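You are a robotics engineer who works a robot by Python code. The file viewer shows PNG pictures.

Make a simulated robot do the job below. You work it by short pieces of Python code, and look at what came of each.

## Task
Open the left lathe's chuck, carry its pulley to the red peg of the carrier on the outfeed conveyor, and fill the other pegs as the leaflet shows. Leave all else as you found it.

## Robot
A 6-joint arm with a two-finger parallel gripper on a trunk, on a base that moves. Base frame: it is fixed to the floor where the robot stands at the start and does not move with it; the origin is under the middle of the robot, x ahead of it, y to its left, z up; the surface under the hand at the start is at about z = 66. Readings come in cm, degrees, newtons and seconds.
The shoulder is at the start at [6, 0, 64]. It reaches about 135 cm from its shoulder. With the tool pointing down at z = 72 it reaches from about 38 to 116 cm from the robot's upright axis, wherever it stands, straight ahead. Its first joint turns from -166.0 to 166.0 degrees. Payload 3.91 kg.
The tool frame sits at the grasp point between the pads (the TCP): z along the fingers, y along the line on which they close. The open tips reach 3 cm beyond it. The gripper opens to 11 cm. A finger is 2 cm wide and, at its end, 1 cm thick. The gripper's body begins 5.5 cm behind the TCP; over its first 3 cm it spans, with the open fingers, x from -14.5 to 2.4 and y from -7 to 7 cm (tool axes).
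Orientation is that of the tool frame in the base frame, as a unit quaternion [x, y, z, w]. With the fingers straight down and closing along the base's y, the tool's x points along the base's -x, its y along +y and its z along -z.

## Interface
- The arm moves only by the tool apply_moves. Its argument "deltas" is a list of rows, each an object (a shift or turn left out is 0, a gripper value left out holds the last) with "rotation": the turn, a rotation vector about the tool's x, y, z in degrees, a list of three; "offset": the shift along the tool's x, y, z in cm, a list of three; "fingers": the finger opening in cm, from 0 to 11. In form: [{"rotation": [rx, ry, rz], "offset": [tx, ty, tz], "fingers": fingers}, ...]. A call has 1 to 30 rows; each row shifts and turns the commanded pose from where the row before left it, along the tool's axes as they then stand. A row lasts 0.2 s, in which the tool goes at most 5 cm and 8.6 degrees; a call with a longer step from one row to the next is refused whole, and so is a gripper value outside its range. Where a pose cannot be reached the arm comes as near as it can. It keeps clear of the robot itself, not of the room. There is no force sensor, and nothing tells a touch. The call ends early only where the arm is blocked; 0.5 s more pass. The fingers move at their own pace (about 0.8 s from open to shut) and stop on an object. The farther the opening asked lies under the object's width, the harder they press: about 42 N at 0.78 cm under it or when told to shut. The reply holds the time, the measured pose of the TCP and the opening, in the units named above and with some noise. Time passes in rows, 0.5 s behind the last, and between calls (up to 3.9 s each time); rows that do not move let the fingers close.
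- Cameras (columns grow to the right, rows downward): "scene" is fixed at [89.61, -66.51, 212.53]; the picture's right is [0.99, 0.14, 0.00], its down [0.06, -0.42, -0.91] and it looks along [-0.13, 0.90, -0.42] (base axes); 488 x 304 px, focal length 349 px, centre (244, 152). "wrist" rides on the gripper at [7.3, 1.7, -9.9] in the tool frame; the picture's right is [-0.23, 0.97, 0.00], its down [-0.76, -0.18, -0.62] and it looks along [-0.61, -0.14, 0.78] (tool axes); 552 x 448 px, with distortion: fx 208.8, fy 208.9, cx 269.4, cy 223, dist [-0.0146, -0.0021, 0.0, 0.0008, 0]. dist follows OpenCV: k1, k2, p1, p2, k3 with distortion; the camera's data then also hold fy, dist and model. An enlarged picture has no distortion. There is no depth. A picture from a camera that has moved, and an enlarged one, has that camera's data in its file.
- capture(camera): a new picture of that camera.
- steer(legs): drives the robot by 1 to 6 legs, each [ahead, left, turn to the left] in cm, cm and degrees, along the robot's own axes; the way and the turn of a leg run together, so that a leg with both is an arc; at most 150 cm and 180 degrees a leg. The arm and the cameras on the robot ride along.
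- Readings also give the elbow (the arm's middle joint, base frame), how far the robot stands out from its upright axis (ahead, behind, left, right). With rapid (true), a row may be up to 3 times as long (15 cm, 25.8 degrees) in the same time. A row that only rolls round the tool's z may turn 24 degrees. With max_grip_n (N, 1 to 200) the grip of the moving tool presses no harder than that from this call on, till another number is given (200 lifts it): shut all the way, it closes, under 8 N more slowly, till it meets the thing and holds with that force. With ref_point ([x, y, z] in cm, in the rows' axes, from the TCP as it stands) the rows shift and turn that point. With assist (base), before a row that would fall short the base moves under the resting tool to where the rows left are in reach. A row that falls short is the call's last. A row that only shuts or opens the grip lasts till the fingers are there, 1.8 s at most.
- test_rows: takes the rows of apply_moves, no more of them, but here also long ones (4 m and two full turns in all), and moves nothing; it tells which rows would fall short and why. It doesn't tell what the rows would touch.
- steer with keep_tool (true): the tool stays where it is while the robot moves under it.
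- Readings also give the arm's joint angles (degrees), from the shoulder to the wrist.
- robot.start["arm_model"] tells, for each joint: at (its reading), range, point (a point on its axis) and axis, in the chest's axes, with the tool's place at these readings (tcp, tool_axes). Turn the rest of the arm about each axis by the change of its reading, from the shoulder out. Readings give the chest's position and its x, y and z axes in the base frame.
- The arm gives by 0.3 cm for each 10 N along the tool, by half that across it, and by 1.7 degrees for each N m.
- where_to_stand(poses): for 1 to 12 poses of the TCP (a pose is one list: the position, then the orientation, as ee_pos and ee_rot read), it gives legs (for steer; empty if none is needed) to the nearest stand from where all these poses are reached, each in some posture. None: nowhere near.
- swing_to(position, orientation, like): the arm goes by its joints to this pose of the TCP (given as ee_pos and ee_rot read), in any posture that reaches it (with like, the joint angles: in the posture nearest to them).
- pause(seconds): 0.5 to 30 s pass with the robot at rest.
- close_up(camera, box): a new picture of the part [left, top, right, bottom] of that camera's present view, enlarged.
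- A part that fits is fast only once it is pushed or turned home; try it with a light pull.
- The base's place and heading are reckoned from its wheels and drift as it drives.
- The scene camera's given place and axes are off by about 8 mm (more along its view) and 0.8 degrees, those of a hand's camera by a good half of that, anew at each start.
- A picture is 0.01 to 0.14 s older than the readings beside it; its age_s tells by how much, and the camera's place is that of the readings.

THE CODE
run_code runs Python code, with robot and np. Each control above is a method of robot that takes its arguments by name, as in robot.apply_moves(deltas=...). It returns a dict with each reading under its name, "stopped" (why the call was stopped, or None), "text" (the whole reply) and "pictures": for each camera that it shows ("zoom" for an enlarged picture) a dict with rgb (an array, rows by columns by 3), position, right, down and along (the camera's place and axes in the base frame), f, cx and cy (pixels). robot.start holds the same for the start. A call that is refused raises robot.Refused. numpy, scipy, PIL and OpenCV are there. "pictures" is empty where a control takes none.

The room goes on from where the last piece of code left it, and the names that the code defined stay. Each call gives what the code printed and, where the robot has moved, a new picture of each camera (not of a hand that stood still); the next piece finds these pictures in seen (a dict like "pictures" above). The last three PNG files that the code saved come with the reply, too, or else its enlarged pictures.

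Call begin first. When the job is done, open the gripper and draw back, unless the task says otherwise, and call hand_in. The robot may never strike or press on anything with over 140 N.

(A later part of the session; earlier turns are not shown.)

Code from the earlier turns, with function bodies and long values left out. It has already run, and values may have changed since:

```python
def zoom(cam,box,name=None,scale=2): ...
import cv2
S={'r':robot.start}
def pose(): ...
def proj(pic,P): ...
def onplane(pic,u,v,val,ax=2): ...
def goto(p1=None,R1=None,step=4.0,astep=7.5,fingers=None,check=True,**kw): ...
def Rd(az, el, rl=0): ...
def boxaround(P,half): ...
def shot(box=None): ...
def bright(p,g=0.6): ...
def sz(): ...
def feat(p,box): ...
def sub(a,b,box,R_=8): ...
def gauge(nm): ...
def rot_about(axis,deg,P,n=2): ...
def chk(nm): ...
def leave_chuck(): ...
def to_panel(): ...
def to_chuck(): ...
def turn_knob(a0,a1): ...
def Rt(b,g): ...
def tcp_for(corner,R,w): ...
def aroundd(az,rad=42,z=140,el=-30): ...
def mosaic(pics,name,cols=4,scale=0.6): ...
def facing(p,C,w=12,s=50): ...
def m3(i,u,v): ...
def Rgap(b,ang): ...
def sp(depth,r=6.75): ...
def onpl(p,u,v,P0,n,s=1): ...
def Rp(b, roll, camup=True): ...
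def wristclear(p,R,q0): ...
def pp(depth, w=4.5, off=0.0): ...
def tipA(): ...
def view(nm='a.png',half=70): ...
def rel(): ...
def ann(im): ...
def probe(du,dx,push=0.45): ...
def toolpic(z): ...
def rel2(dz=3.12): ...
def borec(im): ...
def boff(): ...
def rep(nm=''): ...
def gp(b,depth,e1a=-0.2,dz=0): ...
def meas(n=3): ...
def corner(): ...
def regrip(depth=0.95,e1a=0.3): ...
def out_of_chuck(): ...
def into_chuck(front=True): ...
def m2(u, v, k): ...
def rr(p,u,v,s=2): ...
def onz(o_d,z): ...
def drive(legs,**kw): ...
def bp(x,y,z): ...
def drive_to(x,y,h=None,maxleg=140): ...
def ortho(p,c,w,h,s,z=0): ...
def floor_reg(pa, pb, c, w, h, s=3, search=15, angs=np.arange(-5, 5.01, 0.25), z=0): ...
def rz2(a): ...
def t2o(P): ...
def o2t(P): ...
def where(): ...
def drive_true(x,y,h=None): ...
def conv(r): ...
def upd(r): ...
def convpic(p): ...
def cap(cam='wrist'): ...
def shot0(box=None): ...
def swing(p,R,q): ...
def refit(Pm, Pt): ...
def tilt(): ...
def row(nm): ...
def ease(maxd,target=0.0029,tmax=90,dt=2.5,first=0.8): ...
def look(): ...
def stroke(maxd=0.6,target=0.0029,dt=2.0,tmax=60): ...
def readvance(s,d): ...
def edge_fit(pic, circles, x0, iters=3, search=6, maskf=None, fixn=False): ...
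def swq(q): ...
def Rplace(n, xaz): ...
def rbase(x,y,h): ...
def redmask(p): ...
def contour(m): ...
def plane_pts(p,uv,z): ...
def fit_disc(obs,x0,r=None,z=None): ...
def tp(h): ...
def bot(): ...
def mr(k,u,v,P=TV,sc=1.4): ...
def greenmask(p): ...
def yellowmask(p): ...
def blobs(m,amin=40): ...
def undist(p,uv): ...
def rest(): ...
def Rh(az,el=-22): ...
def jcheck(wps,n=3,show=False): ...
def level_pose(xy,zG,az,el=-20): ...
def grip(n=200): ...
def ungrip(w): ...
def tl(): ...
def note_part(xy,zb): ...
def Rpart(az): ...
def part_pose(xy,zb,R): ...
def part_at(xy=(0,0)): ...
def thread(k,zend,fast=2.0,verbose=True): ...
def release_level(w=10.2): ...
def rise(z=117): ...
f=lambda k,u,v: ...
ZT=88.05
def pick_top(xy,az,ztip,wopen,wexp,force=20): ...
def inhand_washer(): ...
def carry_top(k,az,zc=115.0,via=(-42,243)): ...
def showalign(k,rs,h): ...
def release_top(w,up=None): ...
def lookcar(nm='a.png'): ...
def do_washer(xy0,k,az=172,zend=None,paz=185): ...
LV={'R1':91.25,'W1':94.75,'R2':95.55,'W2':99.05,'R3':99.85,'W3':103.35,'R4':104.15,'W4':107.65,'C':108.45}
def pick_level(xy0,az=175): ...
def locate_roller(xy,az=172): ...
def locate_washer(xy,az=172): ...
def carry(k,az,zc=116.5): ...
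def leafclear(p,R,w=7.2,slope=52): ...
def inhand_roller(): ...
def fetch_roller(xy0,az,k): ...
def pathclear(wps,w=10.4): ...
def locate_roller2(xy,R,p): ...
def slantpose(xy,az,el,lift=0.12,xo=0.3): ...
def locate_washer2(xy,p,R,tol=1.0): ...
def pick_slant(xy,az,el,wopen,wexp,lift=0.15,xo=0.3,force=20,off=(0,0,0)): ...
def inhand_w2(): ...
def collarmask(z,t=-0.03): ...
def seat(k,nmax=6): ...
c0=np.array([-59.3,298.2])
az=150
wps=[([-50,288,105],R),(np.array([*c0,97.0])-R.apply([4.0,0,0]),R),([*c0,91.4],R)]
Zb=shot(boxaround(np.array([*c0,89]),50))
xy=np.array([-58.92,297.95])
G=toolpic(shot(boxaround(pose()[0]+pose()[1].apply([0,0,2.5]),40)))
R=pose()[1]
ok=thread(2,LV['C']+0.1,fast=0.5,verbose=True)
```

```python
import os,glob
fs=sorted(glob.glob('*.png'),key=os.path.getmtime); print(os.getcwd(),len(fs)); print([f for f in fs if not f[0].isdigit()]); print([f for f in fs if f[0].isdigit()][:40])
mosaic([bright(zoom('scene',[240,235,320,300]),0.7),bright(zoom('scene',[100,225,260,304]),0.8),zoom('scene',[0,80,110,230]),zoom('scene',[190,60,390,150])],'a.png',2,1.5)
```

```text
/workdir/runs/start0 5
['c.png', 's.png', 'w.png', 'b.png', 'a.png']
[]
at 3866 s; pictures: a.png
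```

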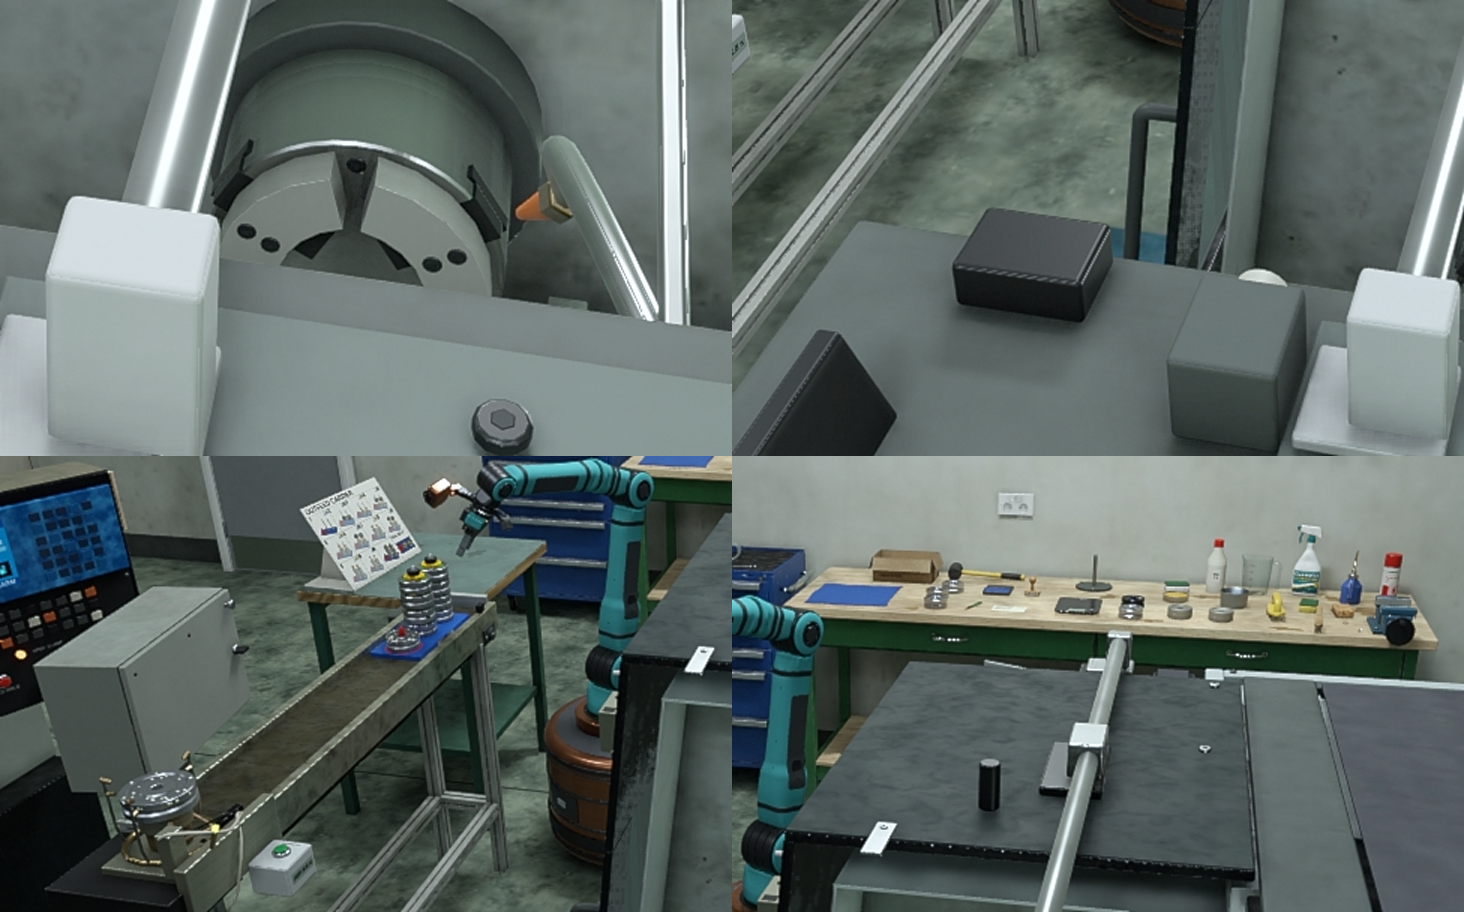

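```python
pics={}
def scan(n,v,d=0):
    if isinstance(v,dict) and 'rgb' in v and 'position' in v: pics[n]=v
    elif d<2 and isinstance(v,dict) and len(v)<60:
        for k,u in v.items(): scan(f'{n}[{k}]',u,d+1)
    elif d<2 and isinstance(v,(list,tuple)) and len(v)<60:
        for k,u in enumerate(v): scan(f'{n}[{k}]',u,d+1)
for n,v in list(globals().items()):
    if n!='pics' and not n.startswith('__'): scan(n,v)
seenid=set(); L=[]
for n,v in pics.items():
    if id(v['rgb']) in seenid: continue
    seenid.add(id(v['rgb'])); L.append(n)
print(len(L))
for n in L: print(n,np.round(pics[n]['position']).astype(int).tolist(),int(pics[n]['f']),end=' | ')
```

```text
160
seen[scene] [90, -67, 213] 349 | seen[wrist] [-11, 221, 122] 208 | S[z] [-74, 296, 104] 1042 | S[G] [7, 2, -10] 673 | W0 [91, 27, 103] 763 | W1 [-44, 260, 135] 208 | Z1 [-38, 200, 128] 915 | W2 [10, -32, 157] 208 | W3 [-9, -28, 157] 208 | W4 [-23, -13, 157] 208 | a [-40, 225, 120] 208 | W5 [31, 1, 157] 208 | W6 [29, 20, 157] 208 | W8 [-13, 26, 157] 208 | SC [90, -67, 213] 349 | ZH [90, -67, 213] 1117 | W9 [30, 14, 139] 208 | Z9 [30, 14, 139] 1165 | W10 [36, 0, 118] 208 | Z10 [36, 0, 118] 1087 | ZT10 [36, 0, 118] 778 | W11 [44, 27, 110] 208 | ZT11 [44, 27, 110] 777 | Z11 [44, 27, 110] 969 | P1 [14, -42, 116] 208 | PZ1 [14, -42, 116] 570 | CAL[0][0] [14, -41, 116] 208 | CAL[0][1] [14, -41, 116] 516 | CAL[1][0] [16, -29, 117] 208 | CAL[1][1] [16, -29, 117] 516 | CAL[2][0] [12, -55, 117] 208 | CAL[2][1] [12, -55, 117] 516 | CAL[3][0] [16, -40, 126] 208 | CAL[3][1] [16, -40, 126] 516 | CAL[4][0] [19, -37, 113] 208 | CAL[4][1] [19, -37, 113] 516 | CAL[5][0] [18, -36, 121] 208 | CAL[5][1] [18, -36, 121] 516 | CAL[6][0] [17, -40, 123] 208 | CAL[6][1] [17, -40, 123] 515 | CAL[7][0] [17, -47, 126] 208 | CAL[7][1] [17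, -47, 126] 515 | CAL[8][0] [14, -35, 125] 208 | CAL[8][1] [14, -35, 125] 515 | CAL[9][0] [20, -37, 118] 208 | CAL[9][1] [20, -37, 118] 514 | Zs[0] [-39, 266, 114] 751 | Zs[1] [-21, 274, 105] 758 | Zs[2] [-28, 251, 111] 761 | G [7, 2, -10] 1437 | obs[1][0] [-50, 282, 127] 208 | obs[2][0] [-35, 269, 121] 208 | A [-2, 33, 139] 208 | FA [10, -41, 124] 1868 | FB [10, -41, 124] 1861 | z [-18, 210, 122] 433 | CB [90, -67, 213] 2360 | K1 [32, -34, 116] 666 | K2 [30, -40, 111] 666 | CA2 [90, -67, 213] 2360 | CA3 [90, -67, 213] 2360 | c3 [90, -67, 213] 2360 | V0 [30, 10, 119] 899 | V1 [-56, 298, 108] 208 | VZ1 [41, 10, 115] 1097 | V2 [-74, 296, 104] 208 | VZ2 [56, 14, 106] 997 | FA2 [56, 14, 106] 1868 | FB2 [56, 14, 106] 1861 | VZ3 [71, 20, 103] 857 | VZ4 [80, 22, 103] 631 | VZ5 [85, 25, 103] 518 | G1 [7, 2, -10] 673 | G2 [85, 27, 105] 457 | G3 [85, 26, 104] 457 | s2 [90, -67, 213] 3034 | G4 [87, 26, 103] 457 | s3 [90, -67, 213] 3034 | T0 [90, -67, 213] 4424 | W_0 [86, 27, 103] 778 | TS[0][1] [90, -67, 213] 4424 | TS[0][2] [86, 27, 103] 778 | TS[1][1] [90, -67, 213] 4424 | TS[1][2] [86, 27, 103] 778 | TS[2][1] [90, -67, 213] 4424 | TS[2][2] [86, 27, 103] 778 | TS[3][1] [90, -67, 213] 4424 | TS[3][2] [87, 27, 103] 778 | TS[4][1] [90, -67, 213] 4424 | TS[4][2] [87, 27, 103] 778 | t [90, -67, 213] 4424 | G5 [86, 25, 103] 457 | Y1 [80, 22, 103] 567 | T1 [90, -67, 213] 4424 | T2 [90, -67, 213] 4424 | T3 [90, -67, 213] 4424 | ims[0] [-43, 200, 114] 673 | ims[1] [-44, 199, 111] 673 | ims[2] [90, -67, 213] 3034 | kz [24, -37, 111] 666 | zs[0] [-26, 248, 135] 1145 | zs[1] [-26, 248, 135] 1091 | zs[2] [-26, 248, 135] 1131 | zs[3] [-26, 248, 135] 1084 | kz2 [24, -37, 111] 666 | D1 [-72, 27, 122] 2577 | D0 [-72, 27, 122] 208 | zp [-72, 27, 122] 563 | DP1 [-72, 27, 122] 968 | DP0 [-67, 46, 126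] 208 | DP2 [-67, 46, 126] 1321 | ET [-73, 27, 127] 2107 | EL [25, 6, 134] 1244 | z1 [-56, 298, 108] 434 | z2 [43, 19, 129] 1635 | Y2 [80, 22, 103] 515 | za [85, 29, 102] 777 | zb [85, 29, 102] 777 | Ta [90, -67, 213] 4424 | Tb [90, -67, 213] 4424 | Bp [-14, 36, 125] 208 | sc [90, -67, 213] 610 | z3 [14, -38, 115] 1254 | z4 [12, -23, 117] 1268 | ps[0] [-14, 241, 143] 208 | ps[1] [7, 245, 142] 208 | ps[2] [31, 236, 141] 208 | ps[3] [41, 214, 140] 208 | ps[4] [41, 205, 145] 208 | N [-6, -78, 122] 208 | N2 [7, 209, 138] 208 | TQ [90, -67, 213] 4424 | Tn [90, -67, 213] 4424 | Wn [86, 26, 103] 563 | Tp [90, -67, 213] 4424 | H0 [7, 2, -10] 673 | H1 [8, 2, -10] 673 | H2 [7, 2, -10] 673 | Z2 [-40, 201, 124] 811 | V3 [-43, 192, 119] 208 | Z3 [-43, 192, 119] 739 | H3 [7, 2, -10] 673 | ZZ[2] [-35, 194, 117] 654 | ZZ[3] [-50, 194, 116] 650 | TV[0] [-34, 218, 128] 208 | TV[1] [-22, 207, 124] 208 | TV[2] [-27, 223, 125] 208 | TV[3] [-39, 212, 127] 208 | WV[2] [-54, 246, 124] 208 | sc0 [90, -67, 213] 349 | CV[0][0] [-39, 266, 114] 208 | CV[1][0] [-21, 274, 105] 208 | CV[2][0] [-28, 251, 111] 208 | G0 [7, 2, -10] 208 | WZ[0] [-41, 291, 108] 1032 | WZ[1] [-27, 287, 100] 1041 | zA [90, -67, 213] 2212 | zB [90, -67, 213] 2212 | Za [-23, 287, 105] 1275 | Zb [-57, 295, 107] 1138 |
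at 3866 s; pictures: none, as the robot has not moved
```

```python
def up(im): return im[::-1,::-1]
names=['P1','PZ1','z3','z4','K1','K2','kz','kz2','W10','W9','Z10','EL']
mosaic([bright(pics[n],0.75) for n in names[:6]],'a.png',3,1.15)
mosaic([bright(pics[n],0.75) for n in names[6:]],'b.png',3,1.15)
```

```text
at 3866 s; pictures: a.png, b.png
```

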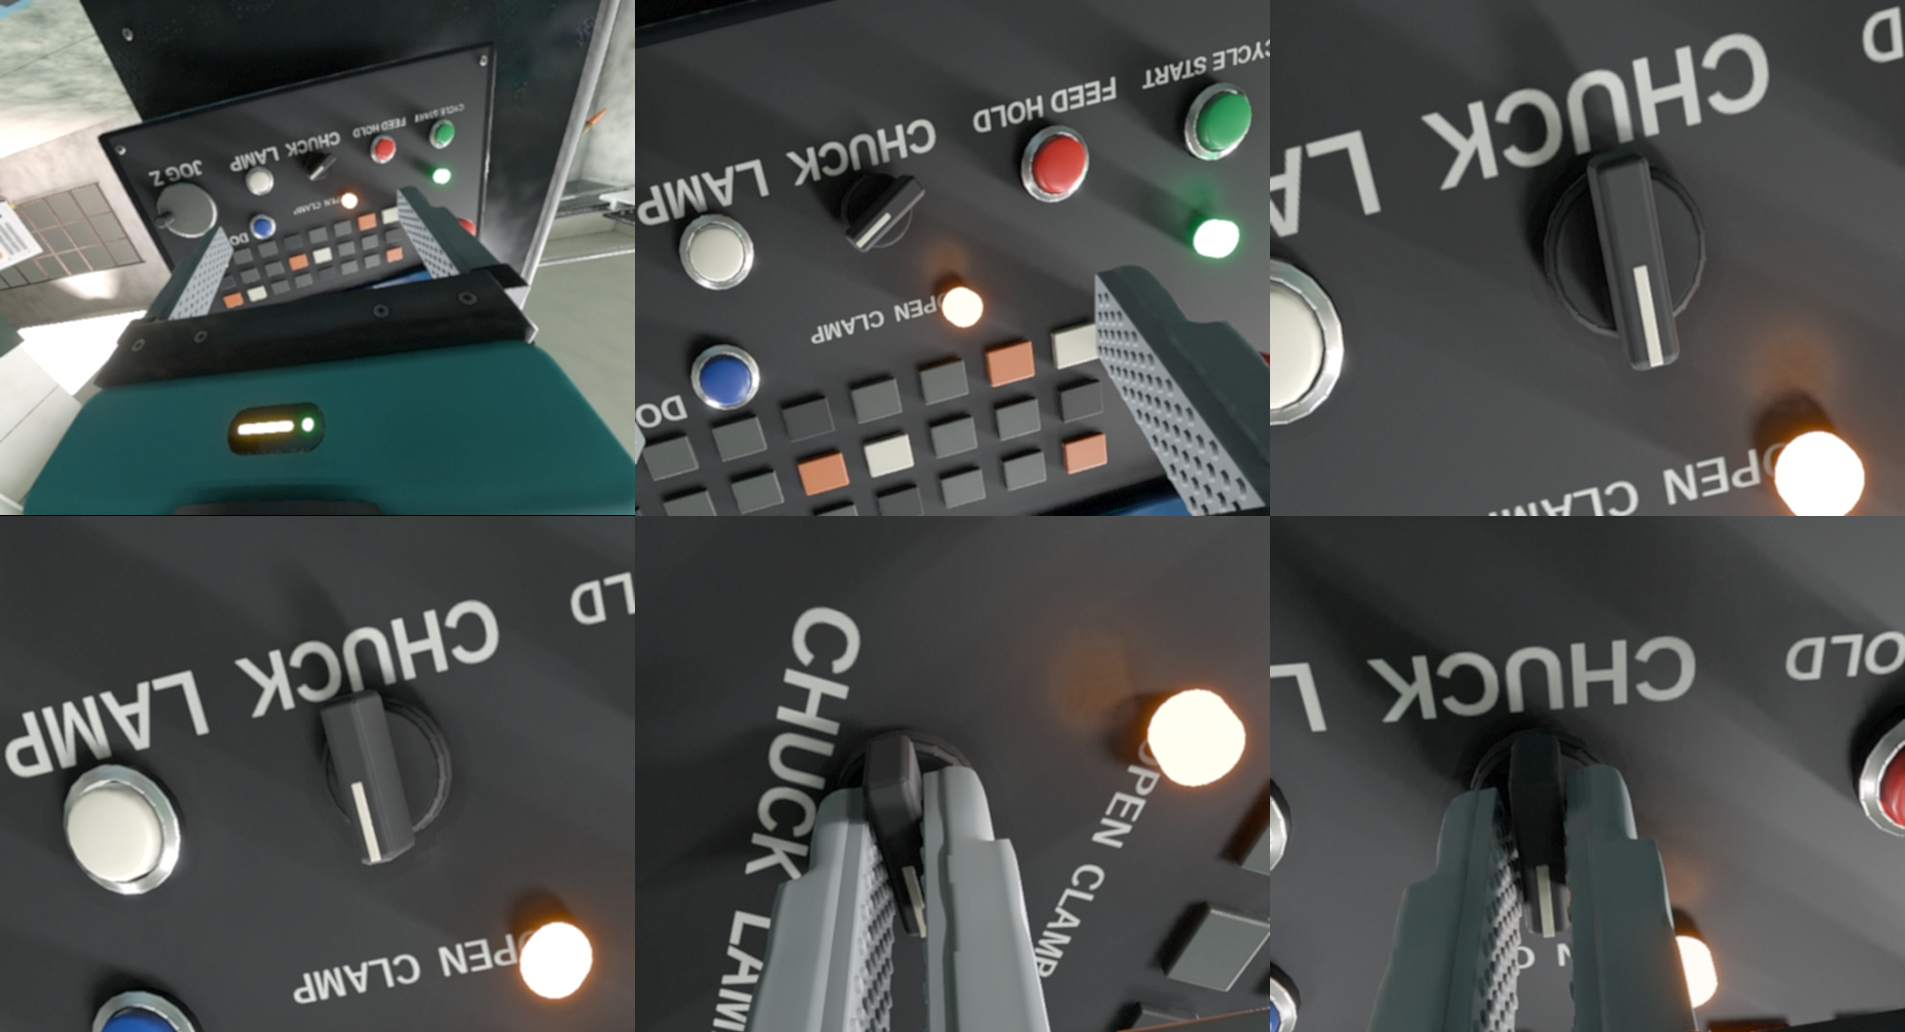

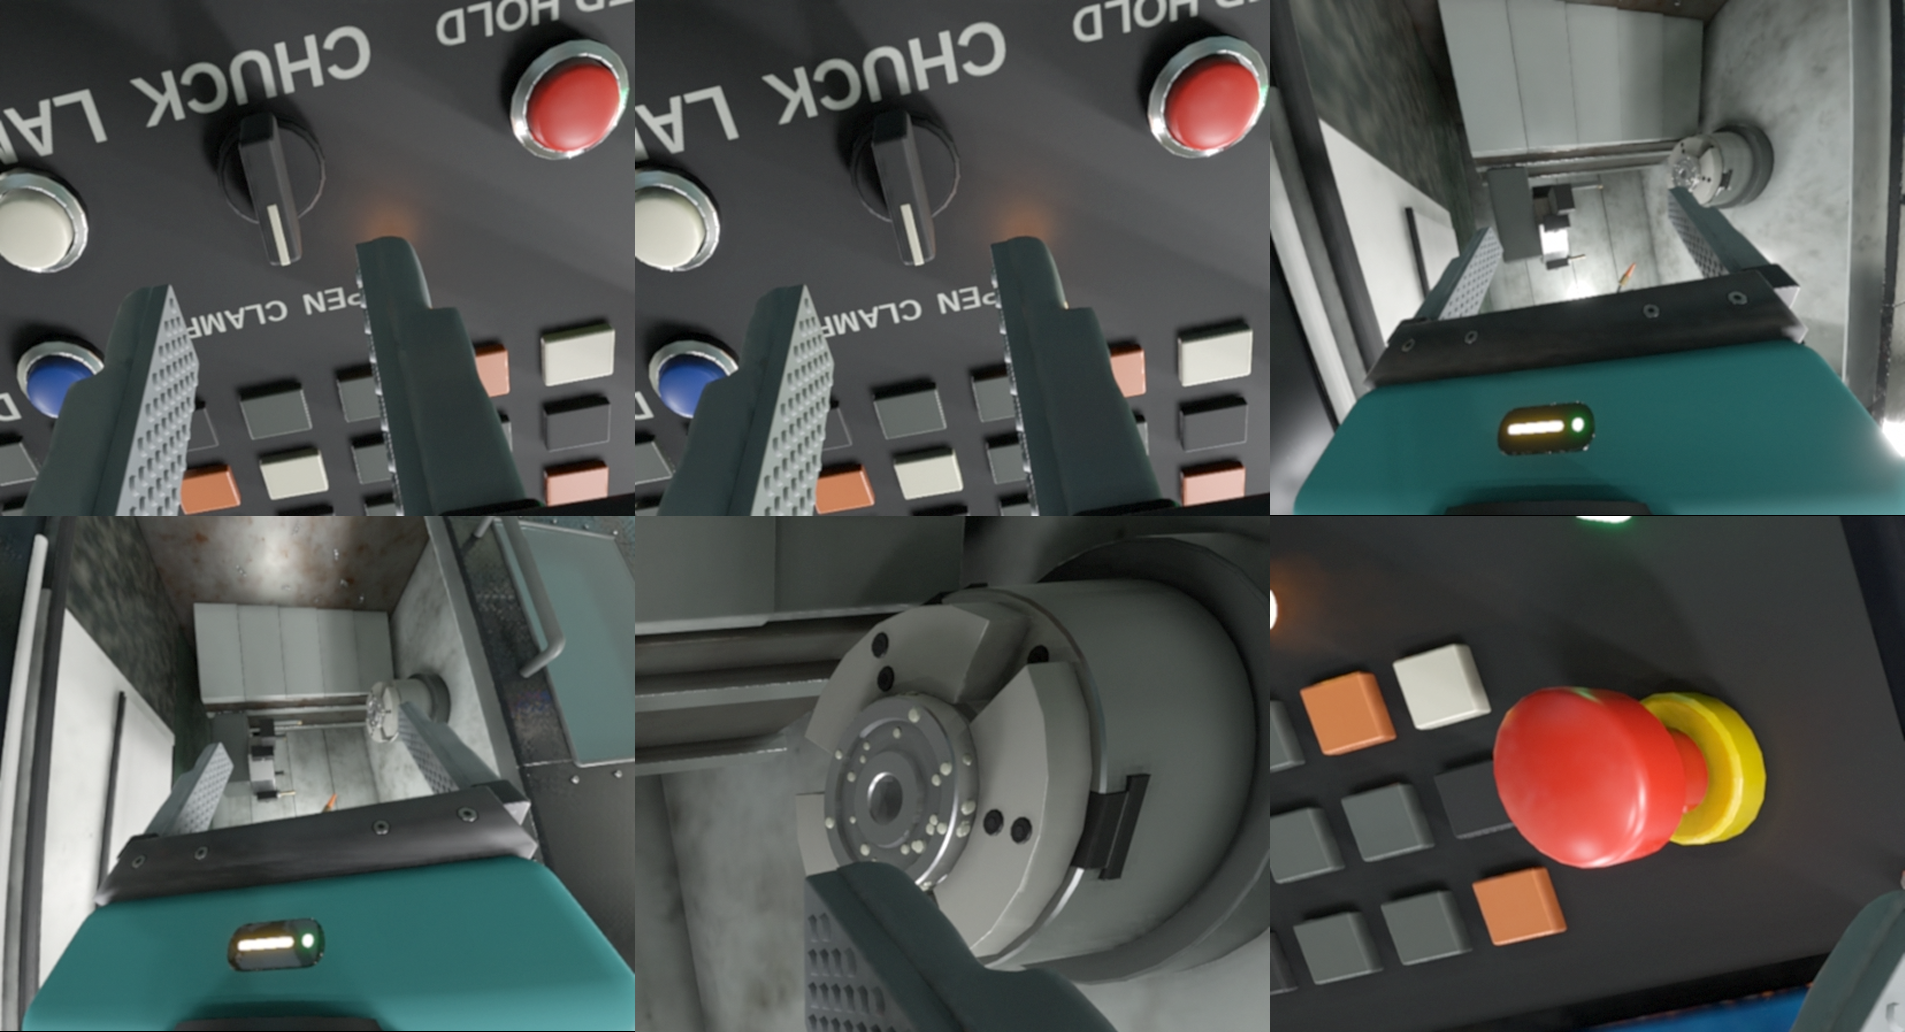

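```python
def upr(n):
    p=pics[n]; im=bright(p,0.7)
    return np.ascontiguousarray(im[::-1,::-1]) if p['down'][2]>0 or n.startswith(('W','N','D','B','A','ps','E')) and p['right']@np.cross(p['along'],[0,0,1])<0 else im
for nm,names in (('a.png',['W2','W3','W4','W5','W6','W8']),('b.png',['N','N2','Bp','A','D0','DP0']),('c.png',['D1','DP1','DP2','ET','zp','z2'])):
    print([(n,np.round(pics[n]['along'],1).tolist()) for n in names])
    mosaic([upr(n) for n in names],nm,3,1.15)
```

```text
[('W2', [0.0, -0.8, -0.5]), ('W3', [-0.5, -0.7, -0.6]), ('W4', [-0.8, -0.2, -0.5]), ('W5', [0.8, -0.1, -0.5]), ('W6', [0.6, 0.4, -0.6]), ('W8', [-0.4, 0.7, -0.6])]
[('N', [-0.7, -0.6, 0.3]), ('N2', [-0.7, -0.7, -0.2]), ('Bp', [0.1, 0.9, -0.4]), ('A', [0.1, 0.9, -0.3]), ('D0', [-0.9, 0.5, 0.2]), ('DP0', [-0.7, 0.7, 0.2])]
Traceback (most recent call last):
  File "code246", line 6, in <module>
    mosaic([upr(n) for n in names],nm,3,1.15)
            ~~~^^^
  File "code246", line 3, in upr
    return np.ascontiguousarray(im[::-1,::-1]) if p['down'][2]>0 or n.startswith(('W','N','D','B','A','ps','E')) and p['right']@np.cross(p['along'],[0,0,1])<0 else im
                                ~~^^^^^^^^^^^
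KeyError: (slice(None, None, -1), slice(None, None, -1))
at 3866 s; pictures: a.png
```

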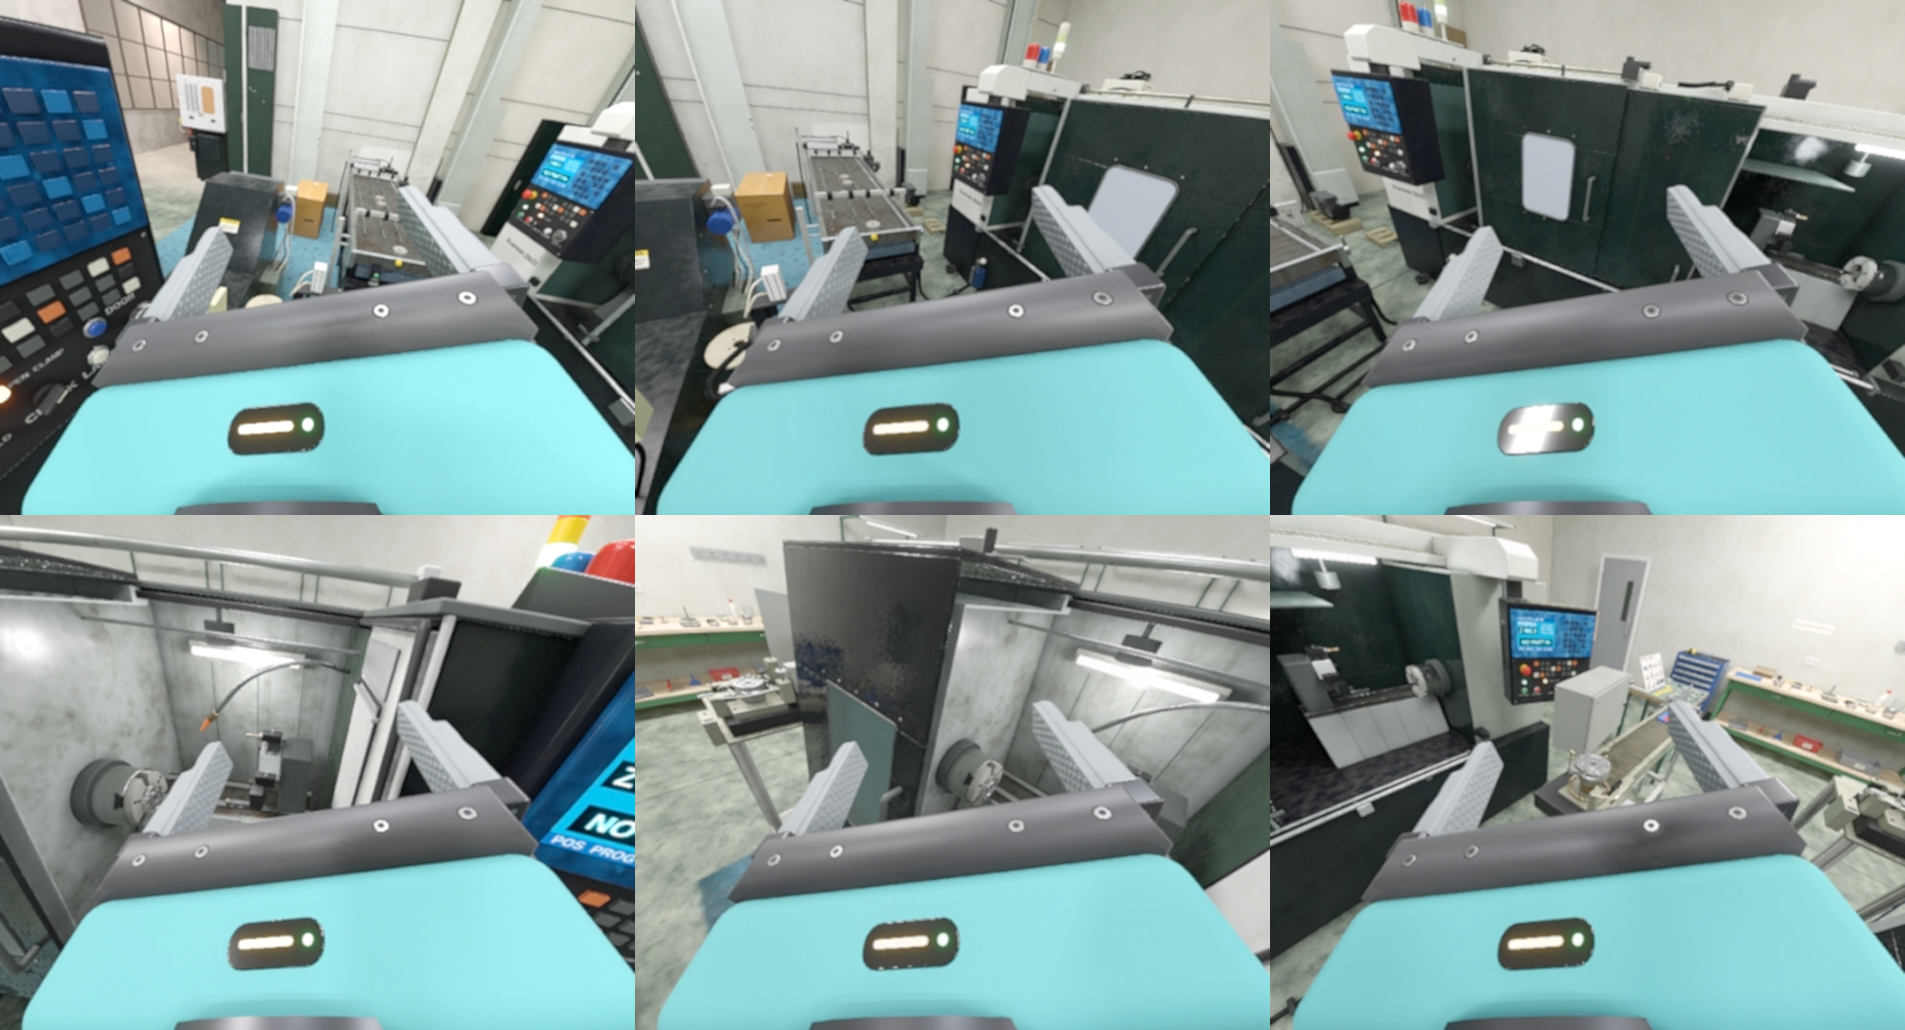

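```python
def upr(n):
    p=pics[n]; im=bright(p,0.7); im=im['rgb'] if isinstance(im,dict) else im
    return np.ascontiguousarray(im[::-1,::-1]) if p['down'][2]>0 else im
for nm,names in (('b.png',['N','N2','Bp','A','D0','DP0']),('c.png',['D1','DP1','DP2','ET','zp','z2'])):
    mosaic([upr(n) for n in names],nm,3,1.15)
```

```text
at 3866 s; pictures: b.png, c.png
```

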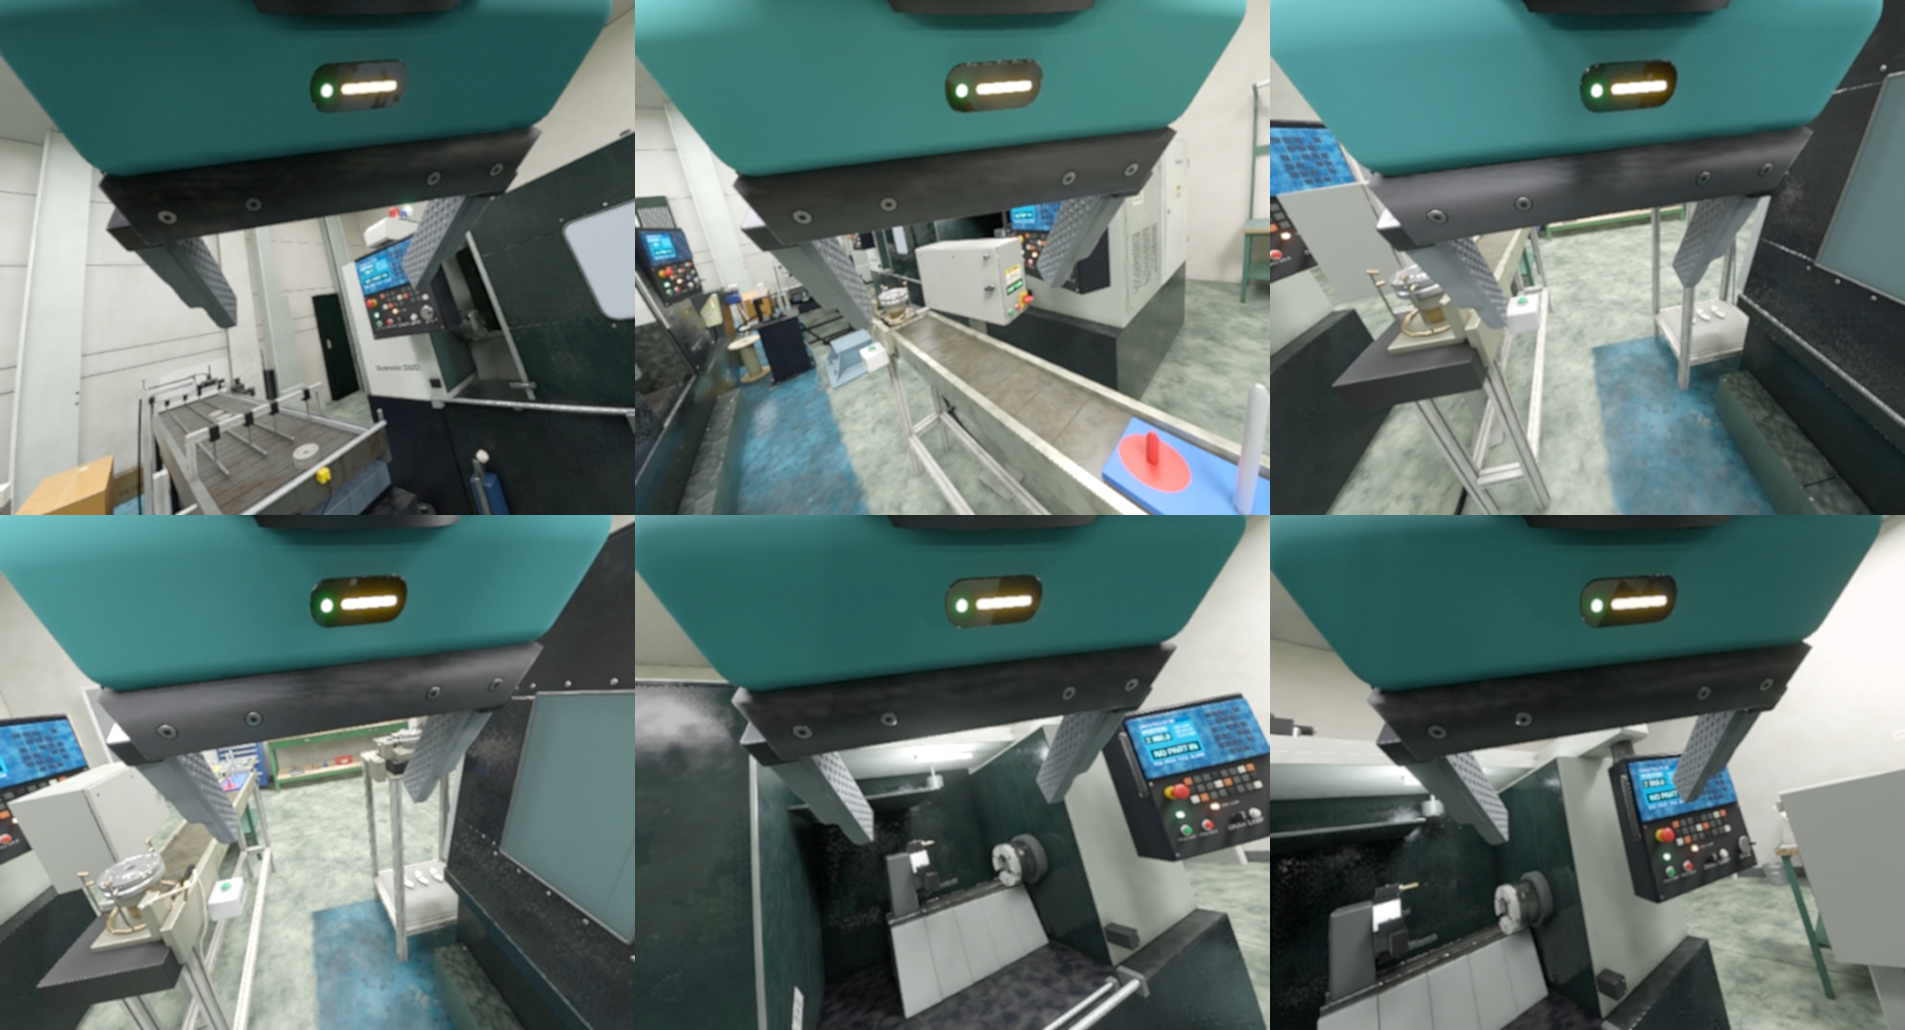

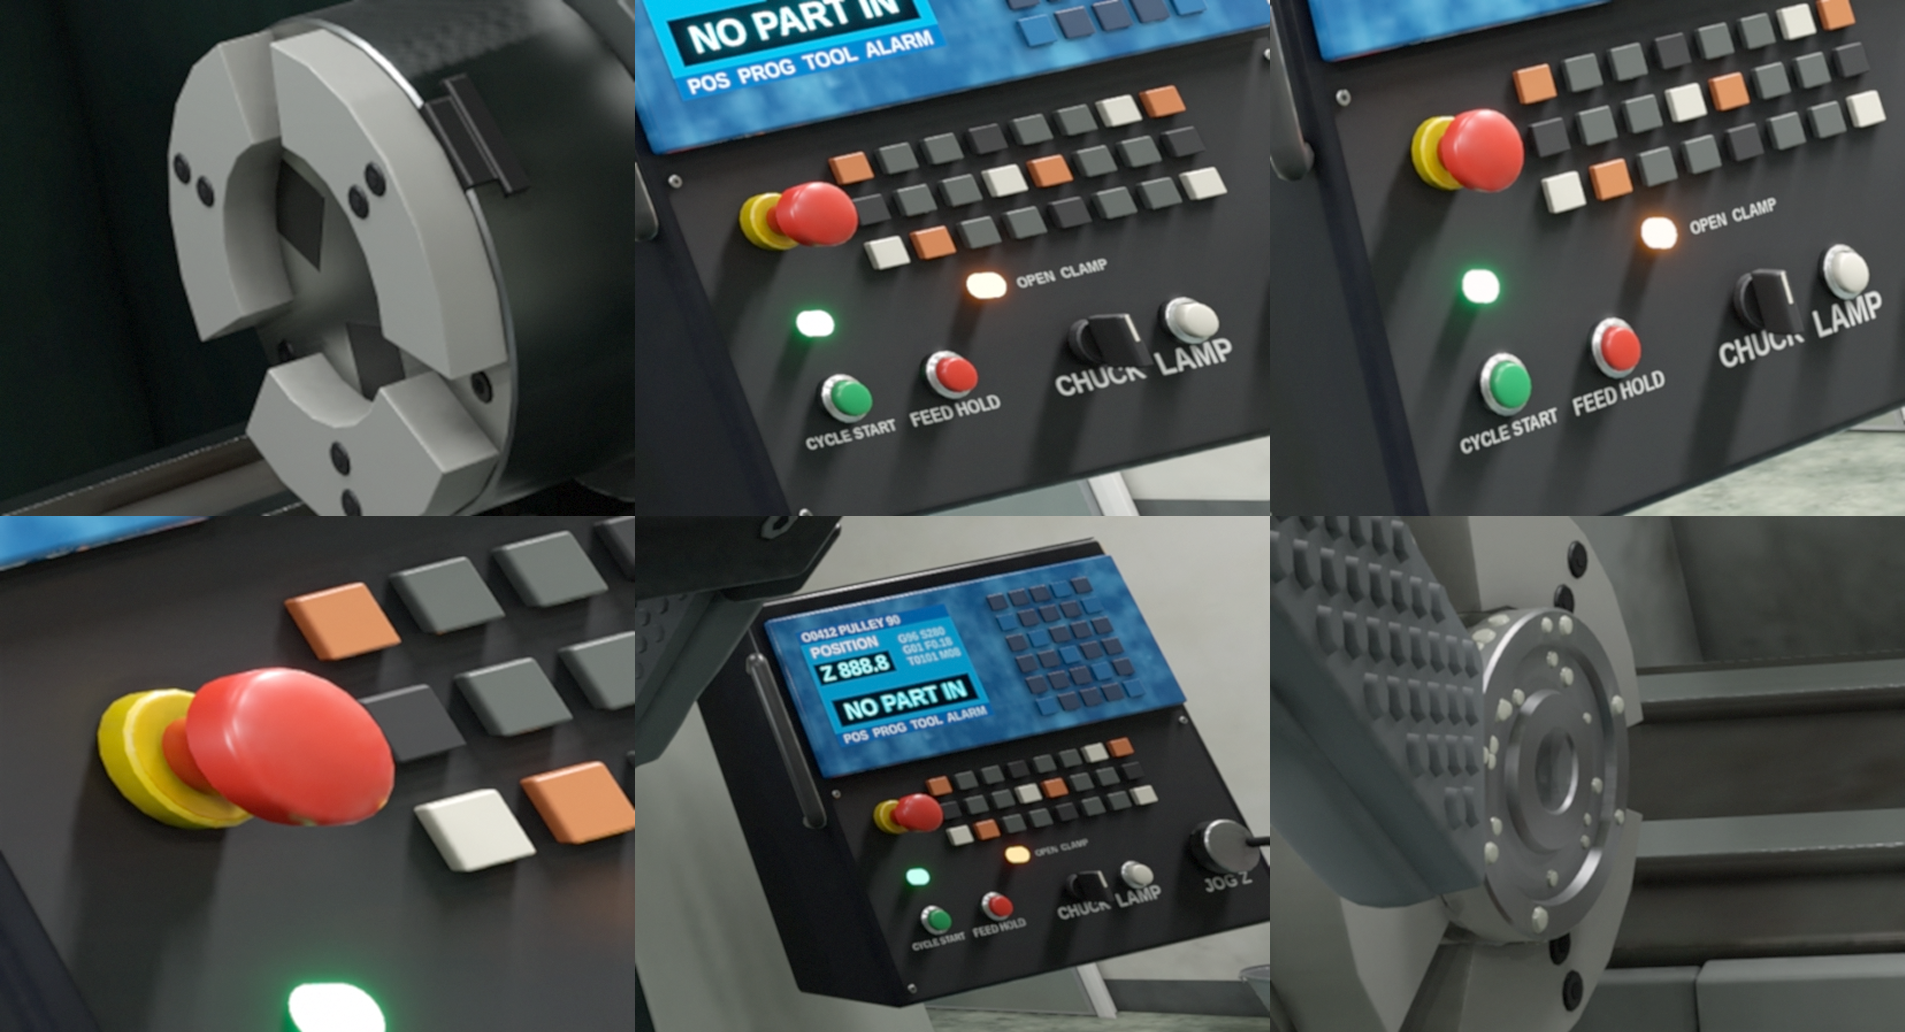

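```python
T=pics['Tp']; scn=seen['scene']
c=T['position']+np.array(T['along'])*100
uv=proj(scn,c)[0]; hw=T['rgb'].shape[1]/2*349/T['f']; hh=T['rgb'].shape[0]/2*349/T['f']
print(uv,hw,hh,T['cx'],T['cy'],T['rgb'].shape)
x0=244-T['cx']*349/T['f']; y0=152-T['cy']*349/T['f']; print(x0,y0)
if abs(T['cx']-244)>5: box=[x0,y0,x0+2*hw,y0+2*hh]
else: box=[uv[0]-hw,uv[1]-hh,uv[0]+hw,uv[1]+hh]
Tnow=zoom('scene',[int(round(b)) for b in box])
mosaic([bright(p,0.7) for p in (pics['T0'],pics['T3'],pics['TQ'],pics['Tn'],pics['Tp'],Tnow)],'a.png',3,1.2)
```

```text
[244.01 151.98] 19.244728694433775 11.988519514565303 -212.0 -1317.3 (304, 488, 3)
260.72082984926215 255.8978733982689
at 3866 s; pictures: a.png
```

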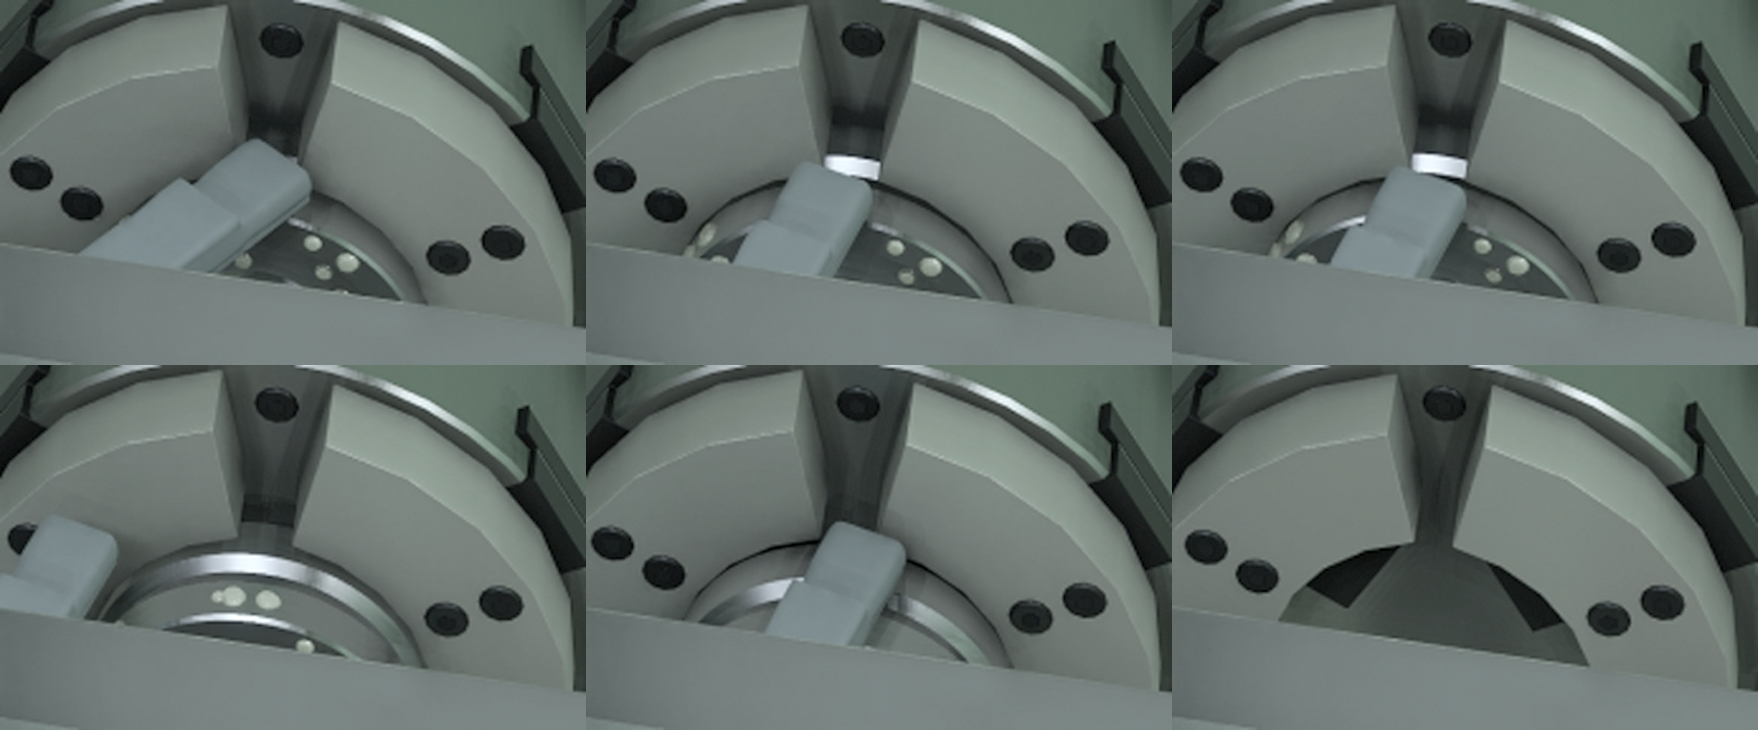

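```python
R=Rd(262,-20)
wps=[([-22,225,122],Rd(200,-55)),([-8,195,128],R)]
jcheck(wps)
for w in wps: goto(*w)
rest(); Nn=shot()
print(Nn['position'],Nn['along'])
im=bright(Nn,0.7); im=im['rgb'] if isinstance(im,dict) else im
a=bright(pics['N2'],0.7); a=a['rgb'] if isinstance(a,dict) else a
a=np.ascontiguousarray(a[::-1,::-1])[250:380,60:240]
mosaic([np.ascontiguousarray(im[::-1,::-1]),cv2.resize(a,(552,400),interpolation=cv2.INTER_CUBIC)],'a.png',2,1.5)
```

```text
joints [[-49.0, -32.0, 103.0, -16.0, 78.0, 27.0], [-74.0, -24.0, 103.0, 14.0, 32.0, -15.0]] max step 10
[ -4.5  206.6  124.74] [-0.27 -0.92  0.29]
at 3870 s; pictures: scene, wrist, a.png
```

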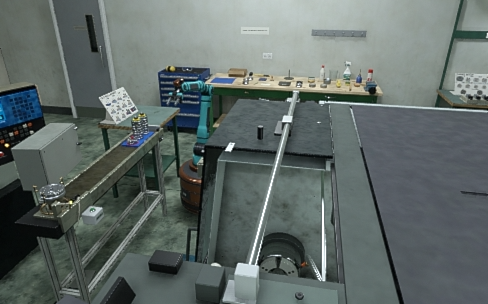

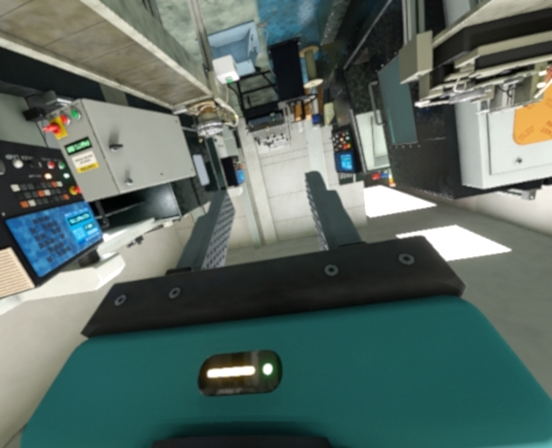

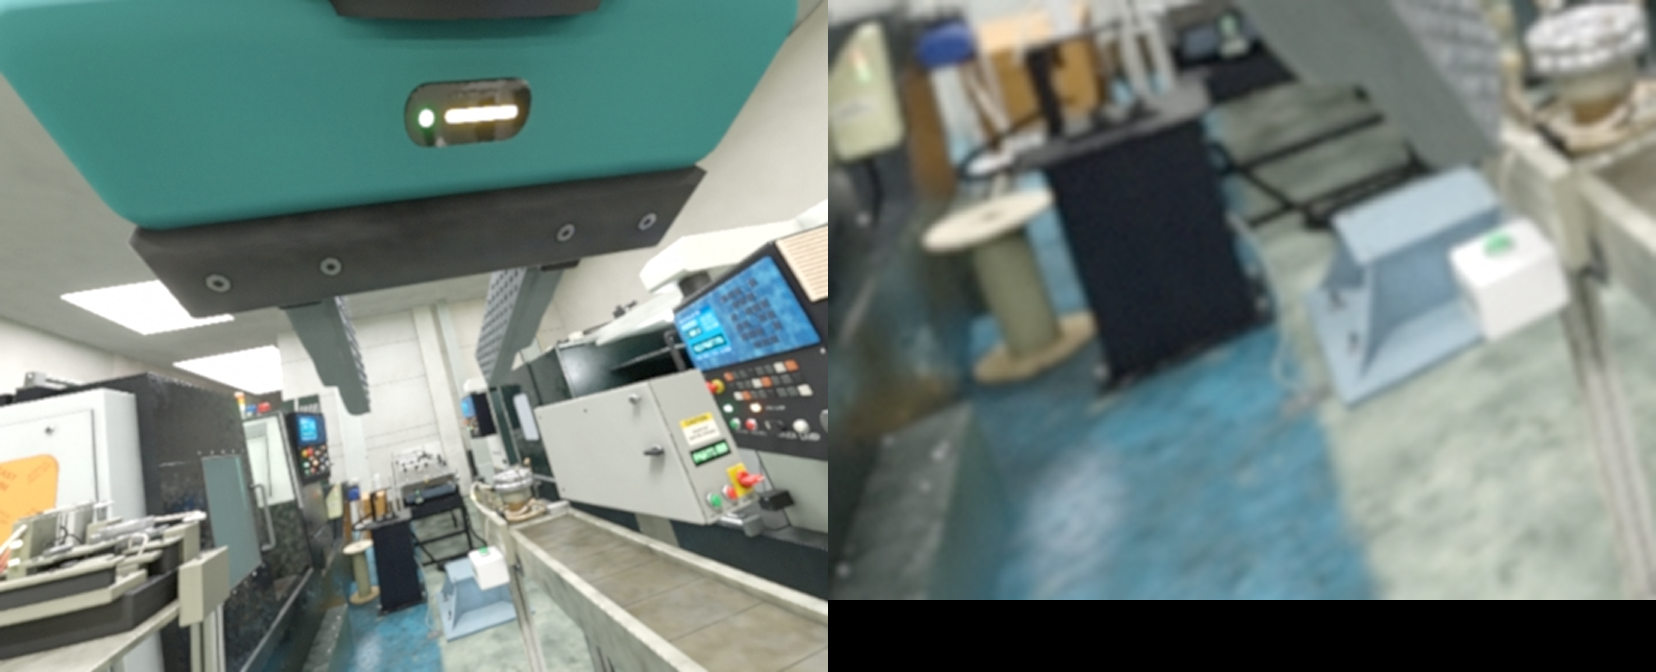

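```python
def ui(p,g=0.75):
    im=bright(p,g); im=im['rgb'] if isinstance(im,dict) else im
    return np.ascontiguousarray(im[::-1,::-1])
z1=shot([195,10,285,90]); z2=shot([325,115,375,185]); z3=shot([280,35,350,125]); z4=shot([45,105,115,180])
mosaic([ui(z1),ui(z2),ui(z3),ui(z4)],'a.png',2,1.5)
print(onplane(Nn,232,25,0),onplane(Nn,255,20,0))
```

```text
[-65.2  -27.29   0.  ] [-43.93 -34.05   0.  ]
at 3870 s; pictures: a.png
```

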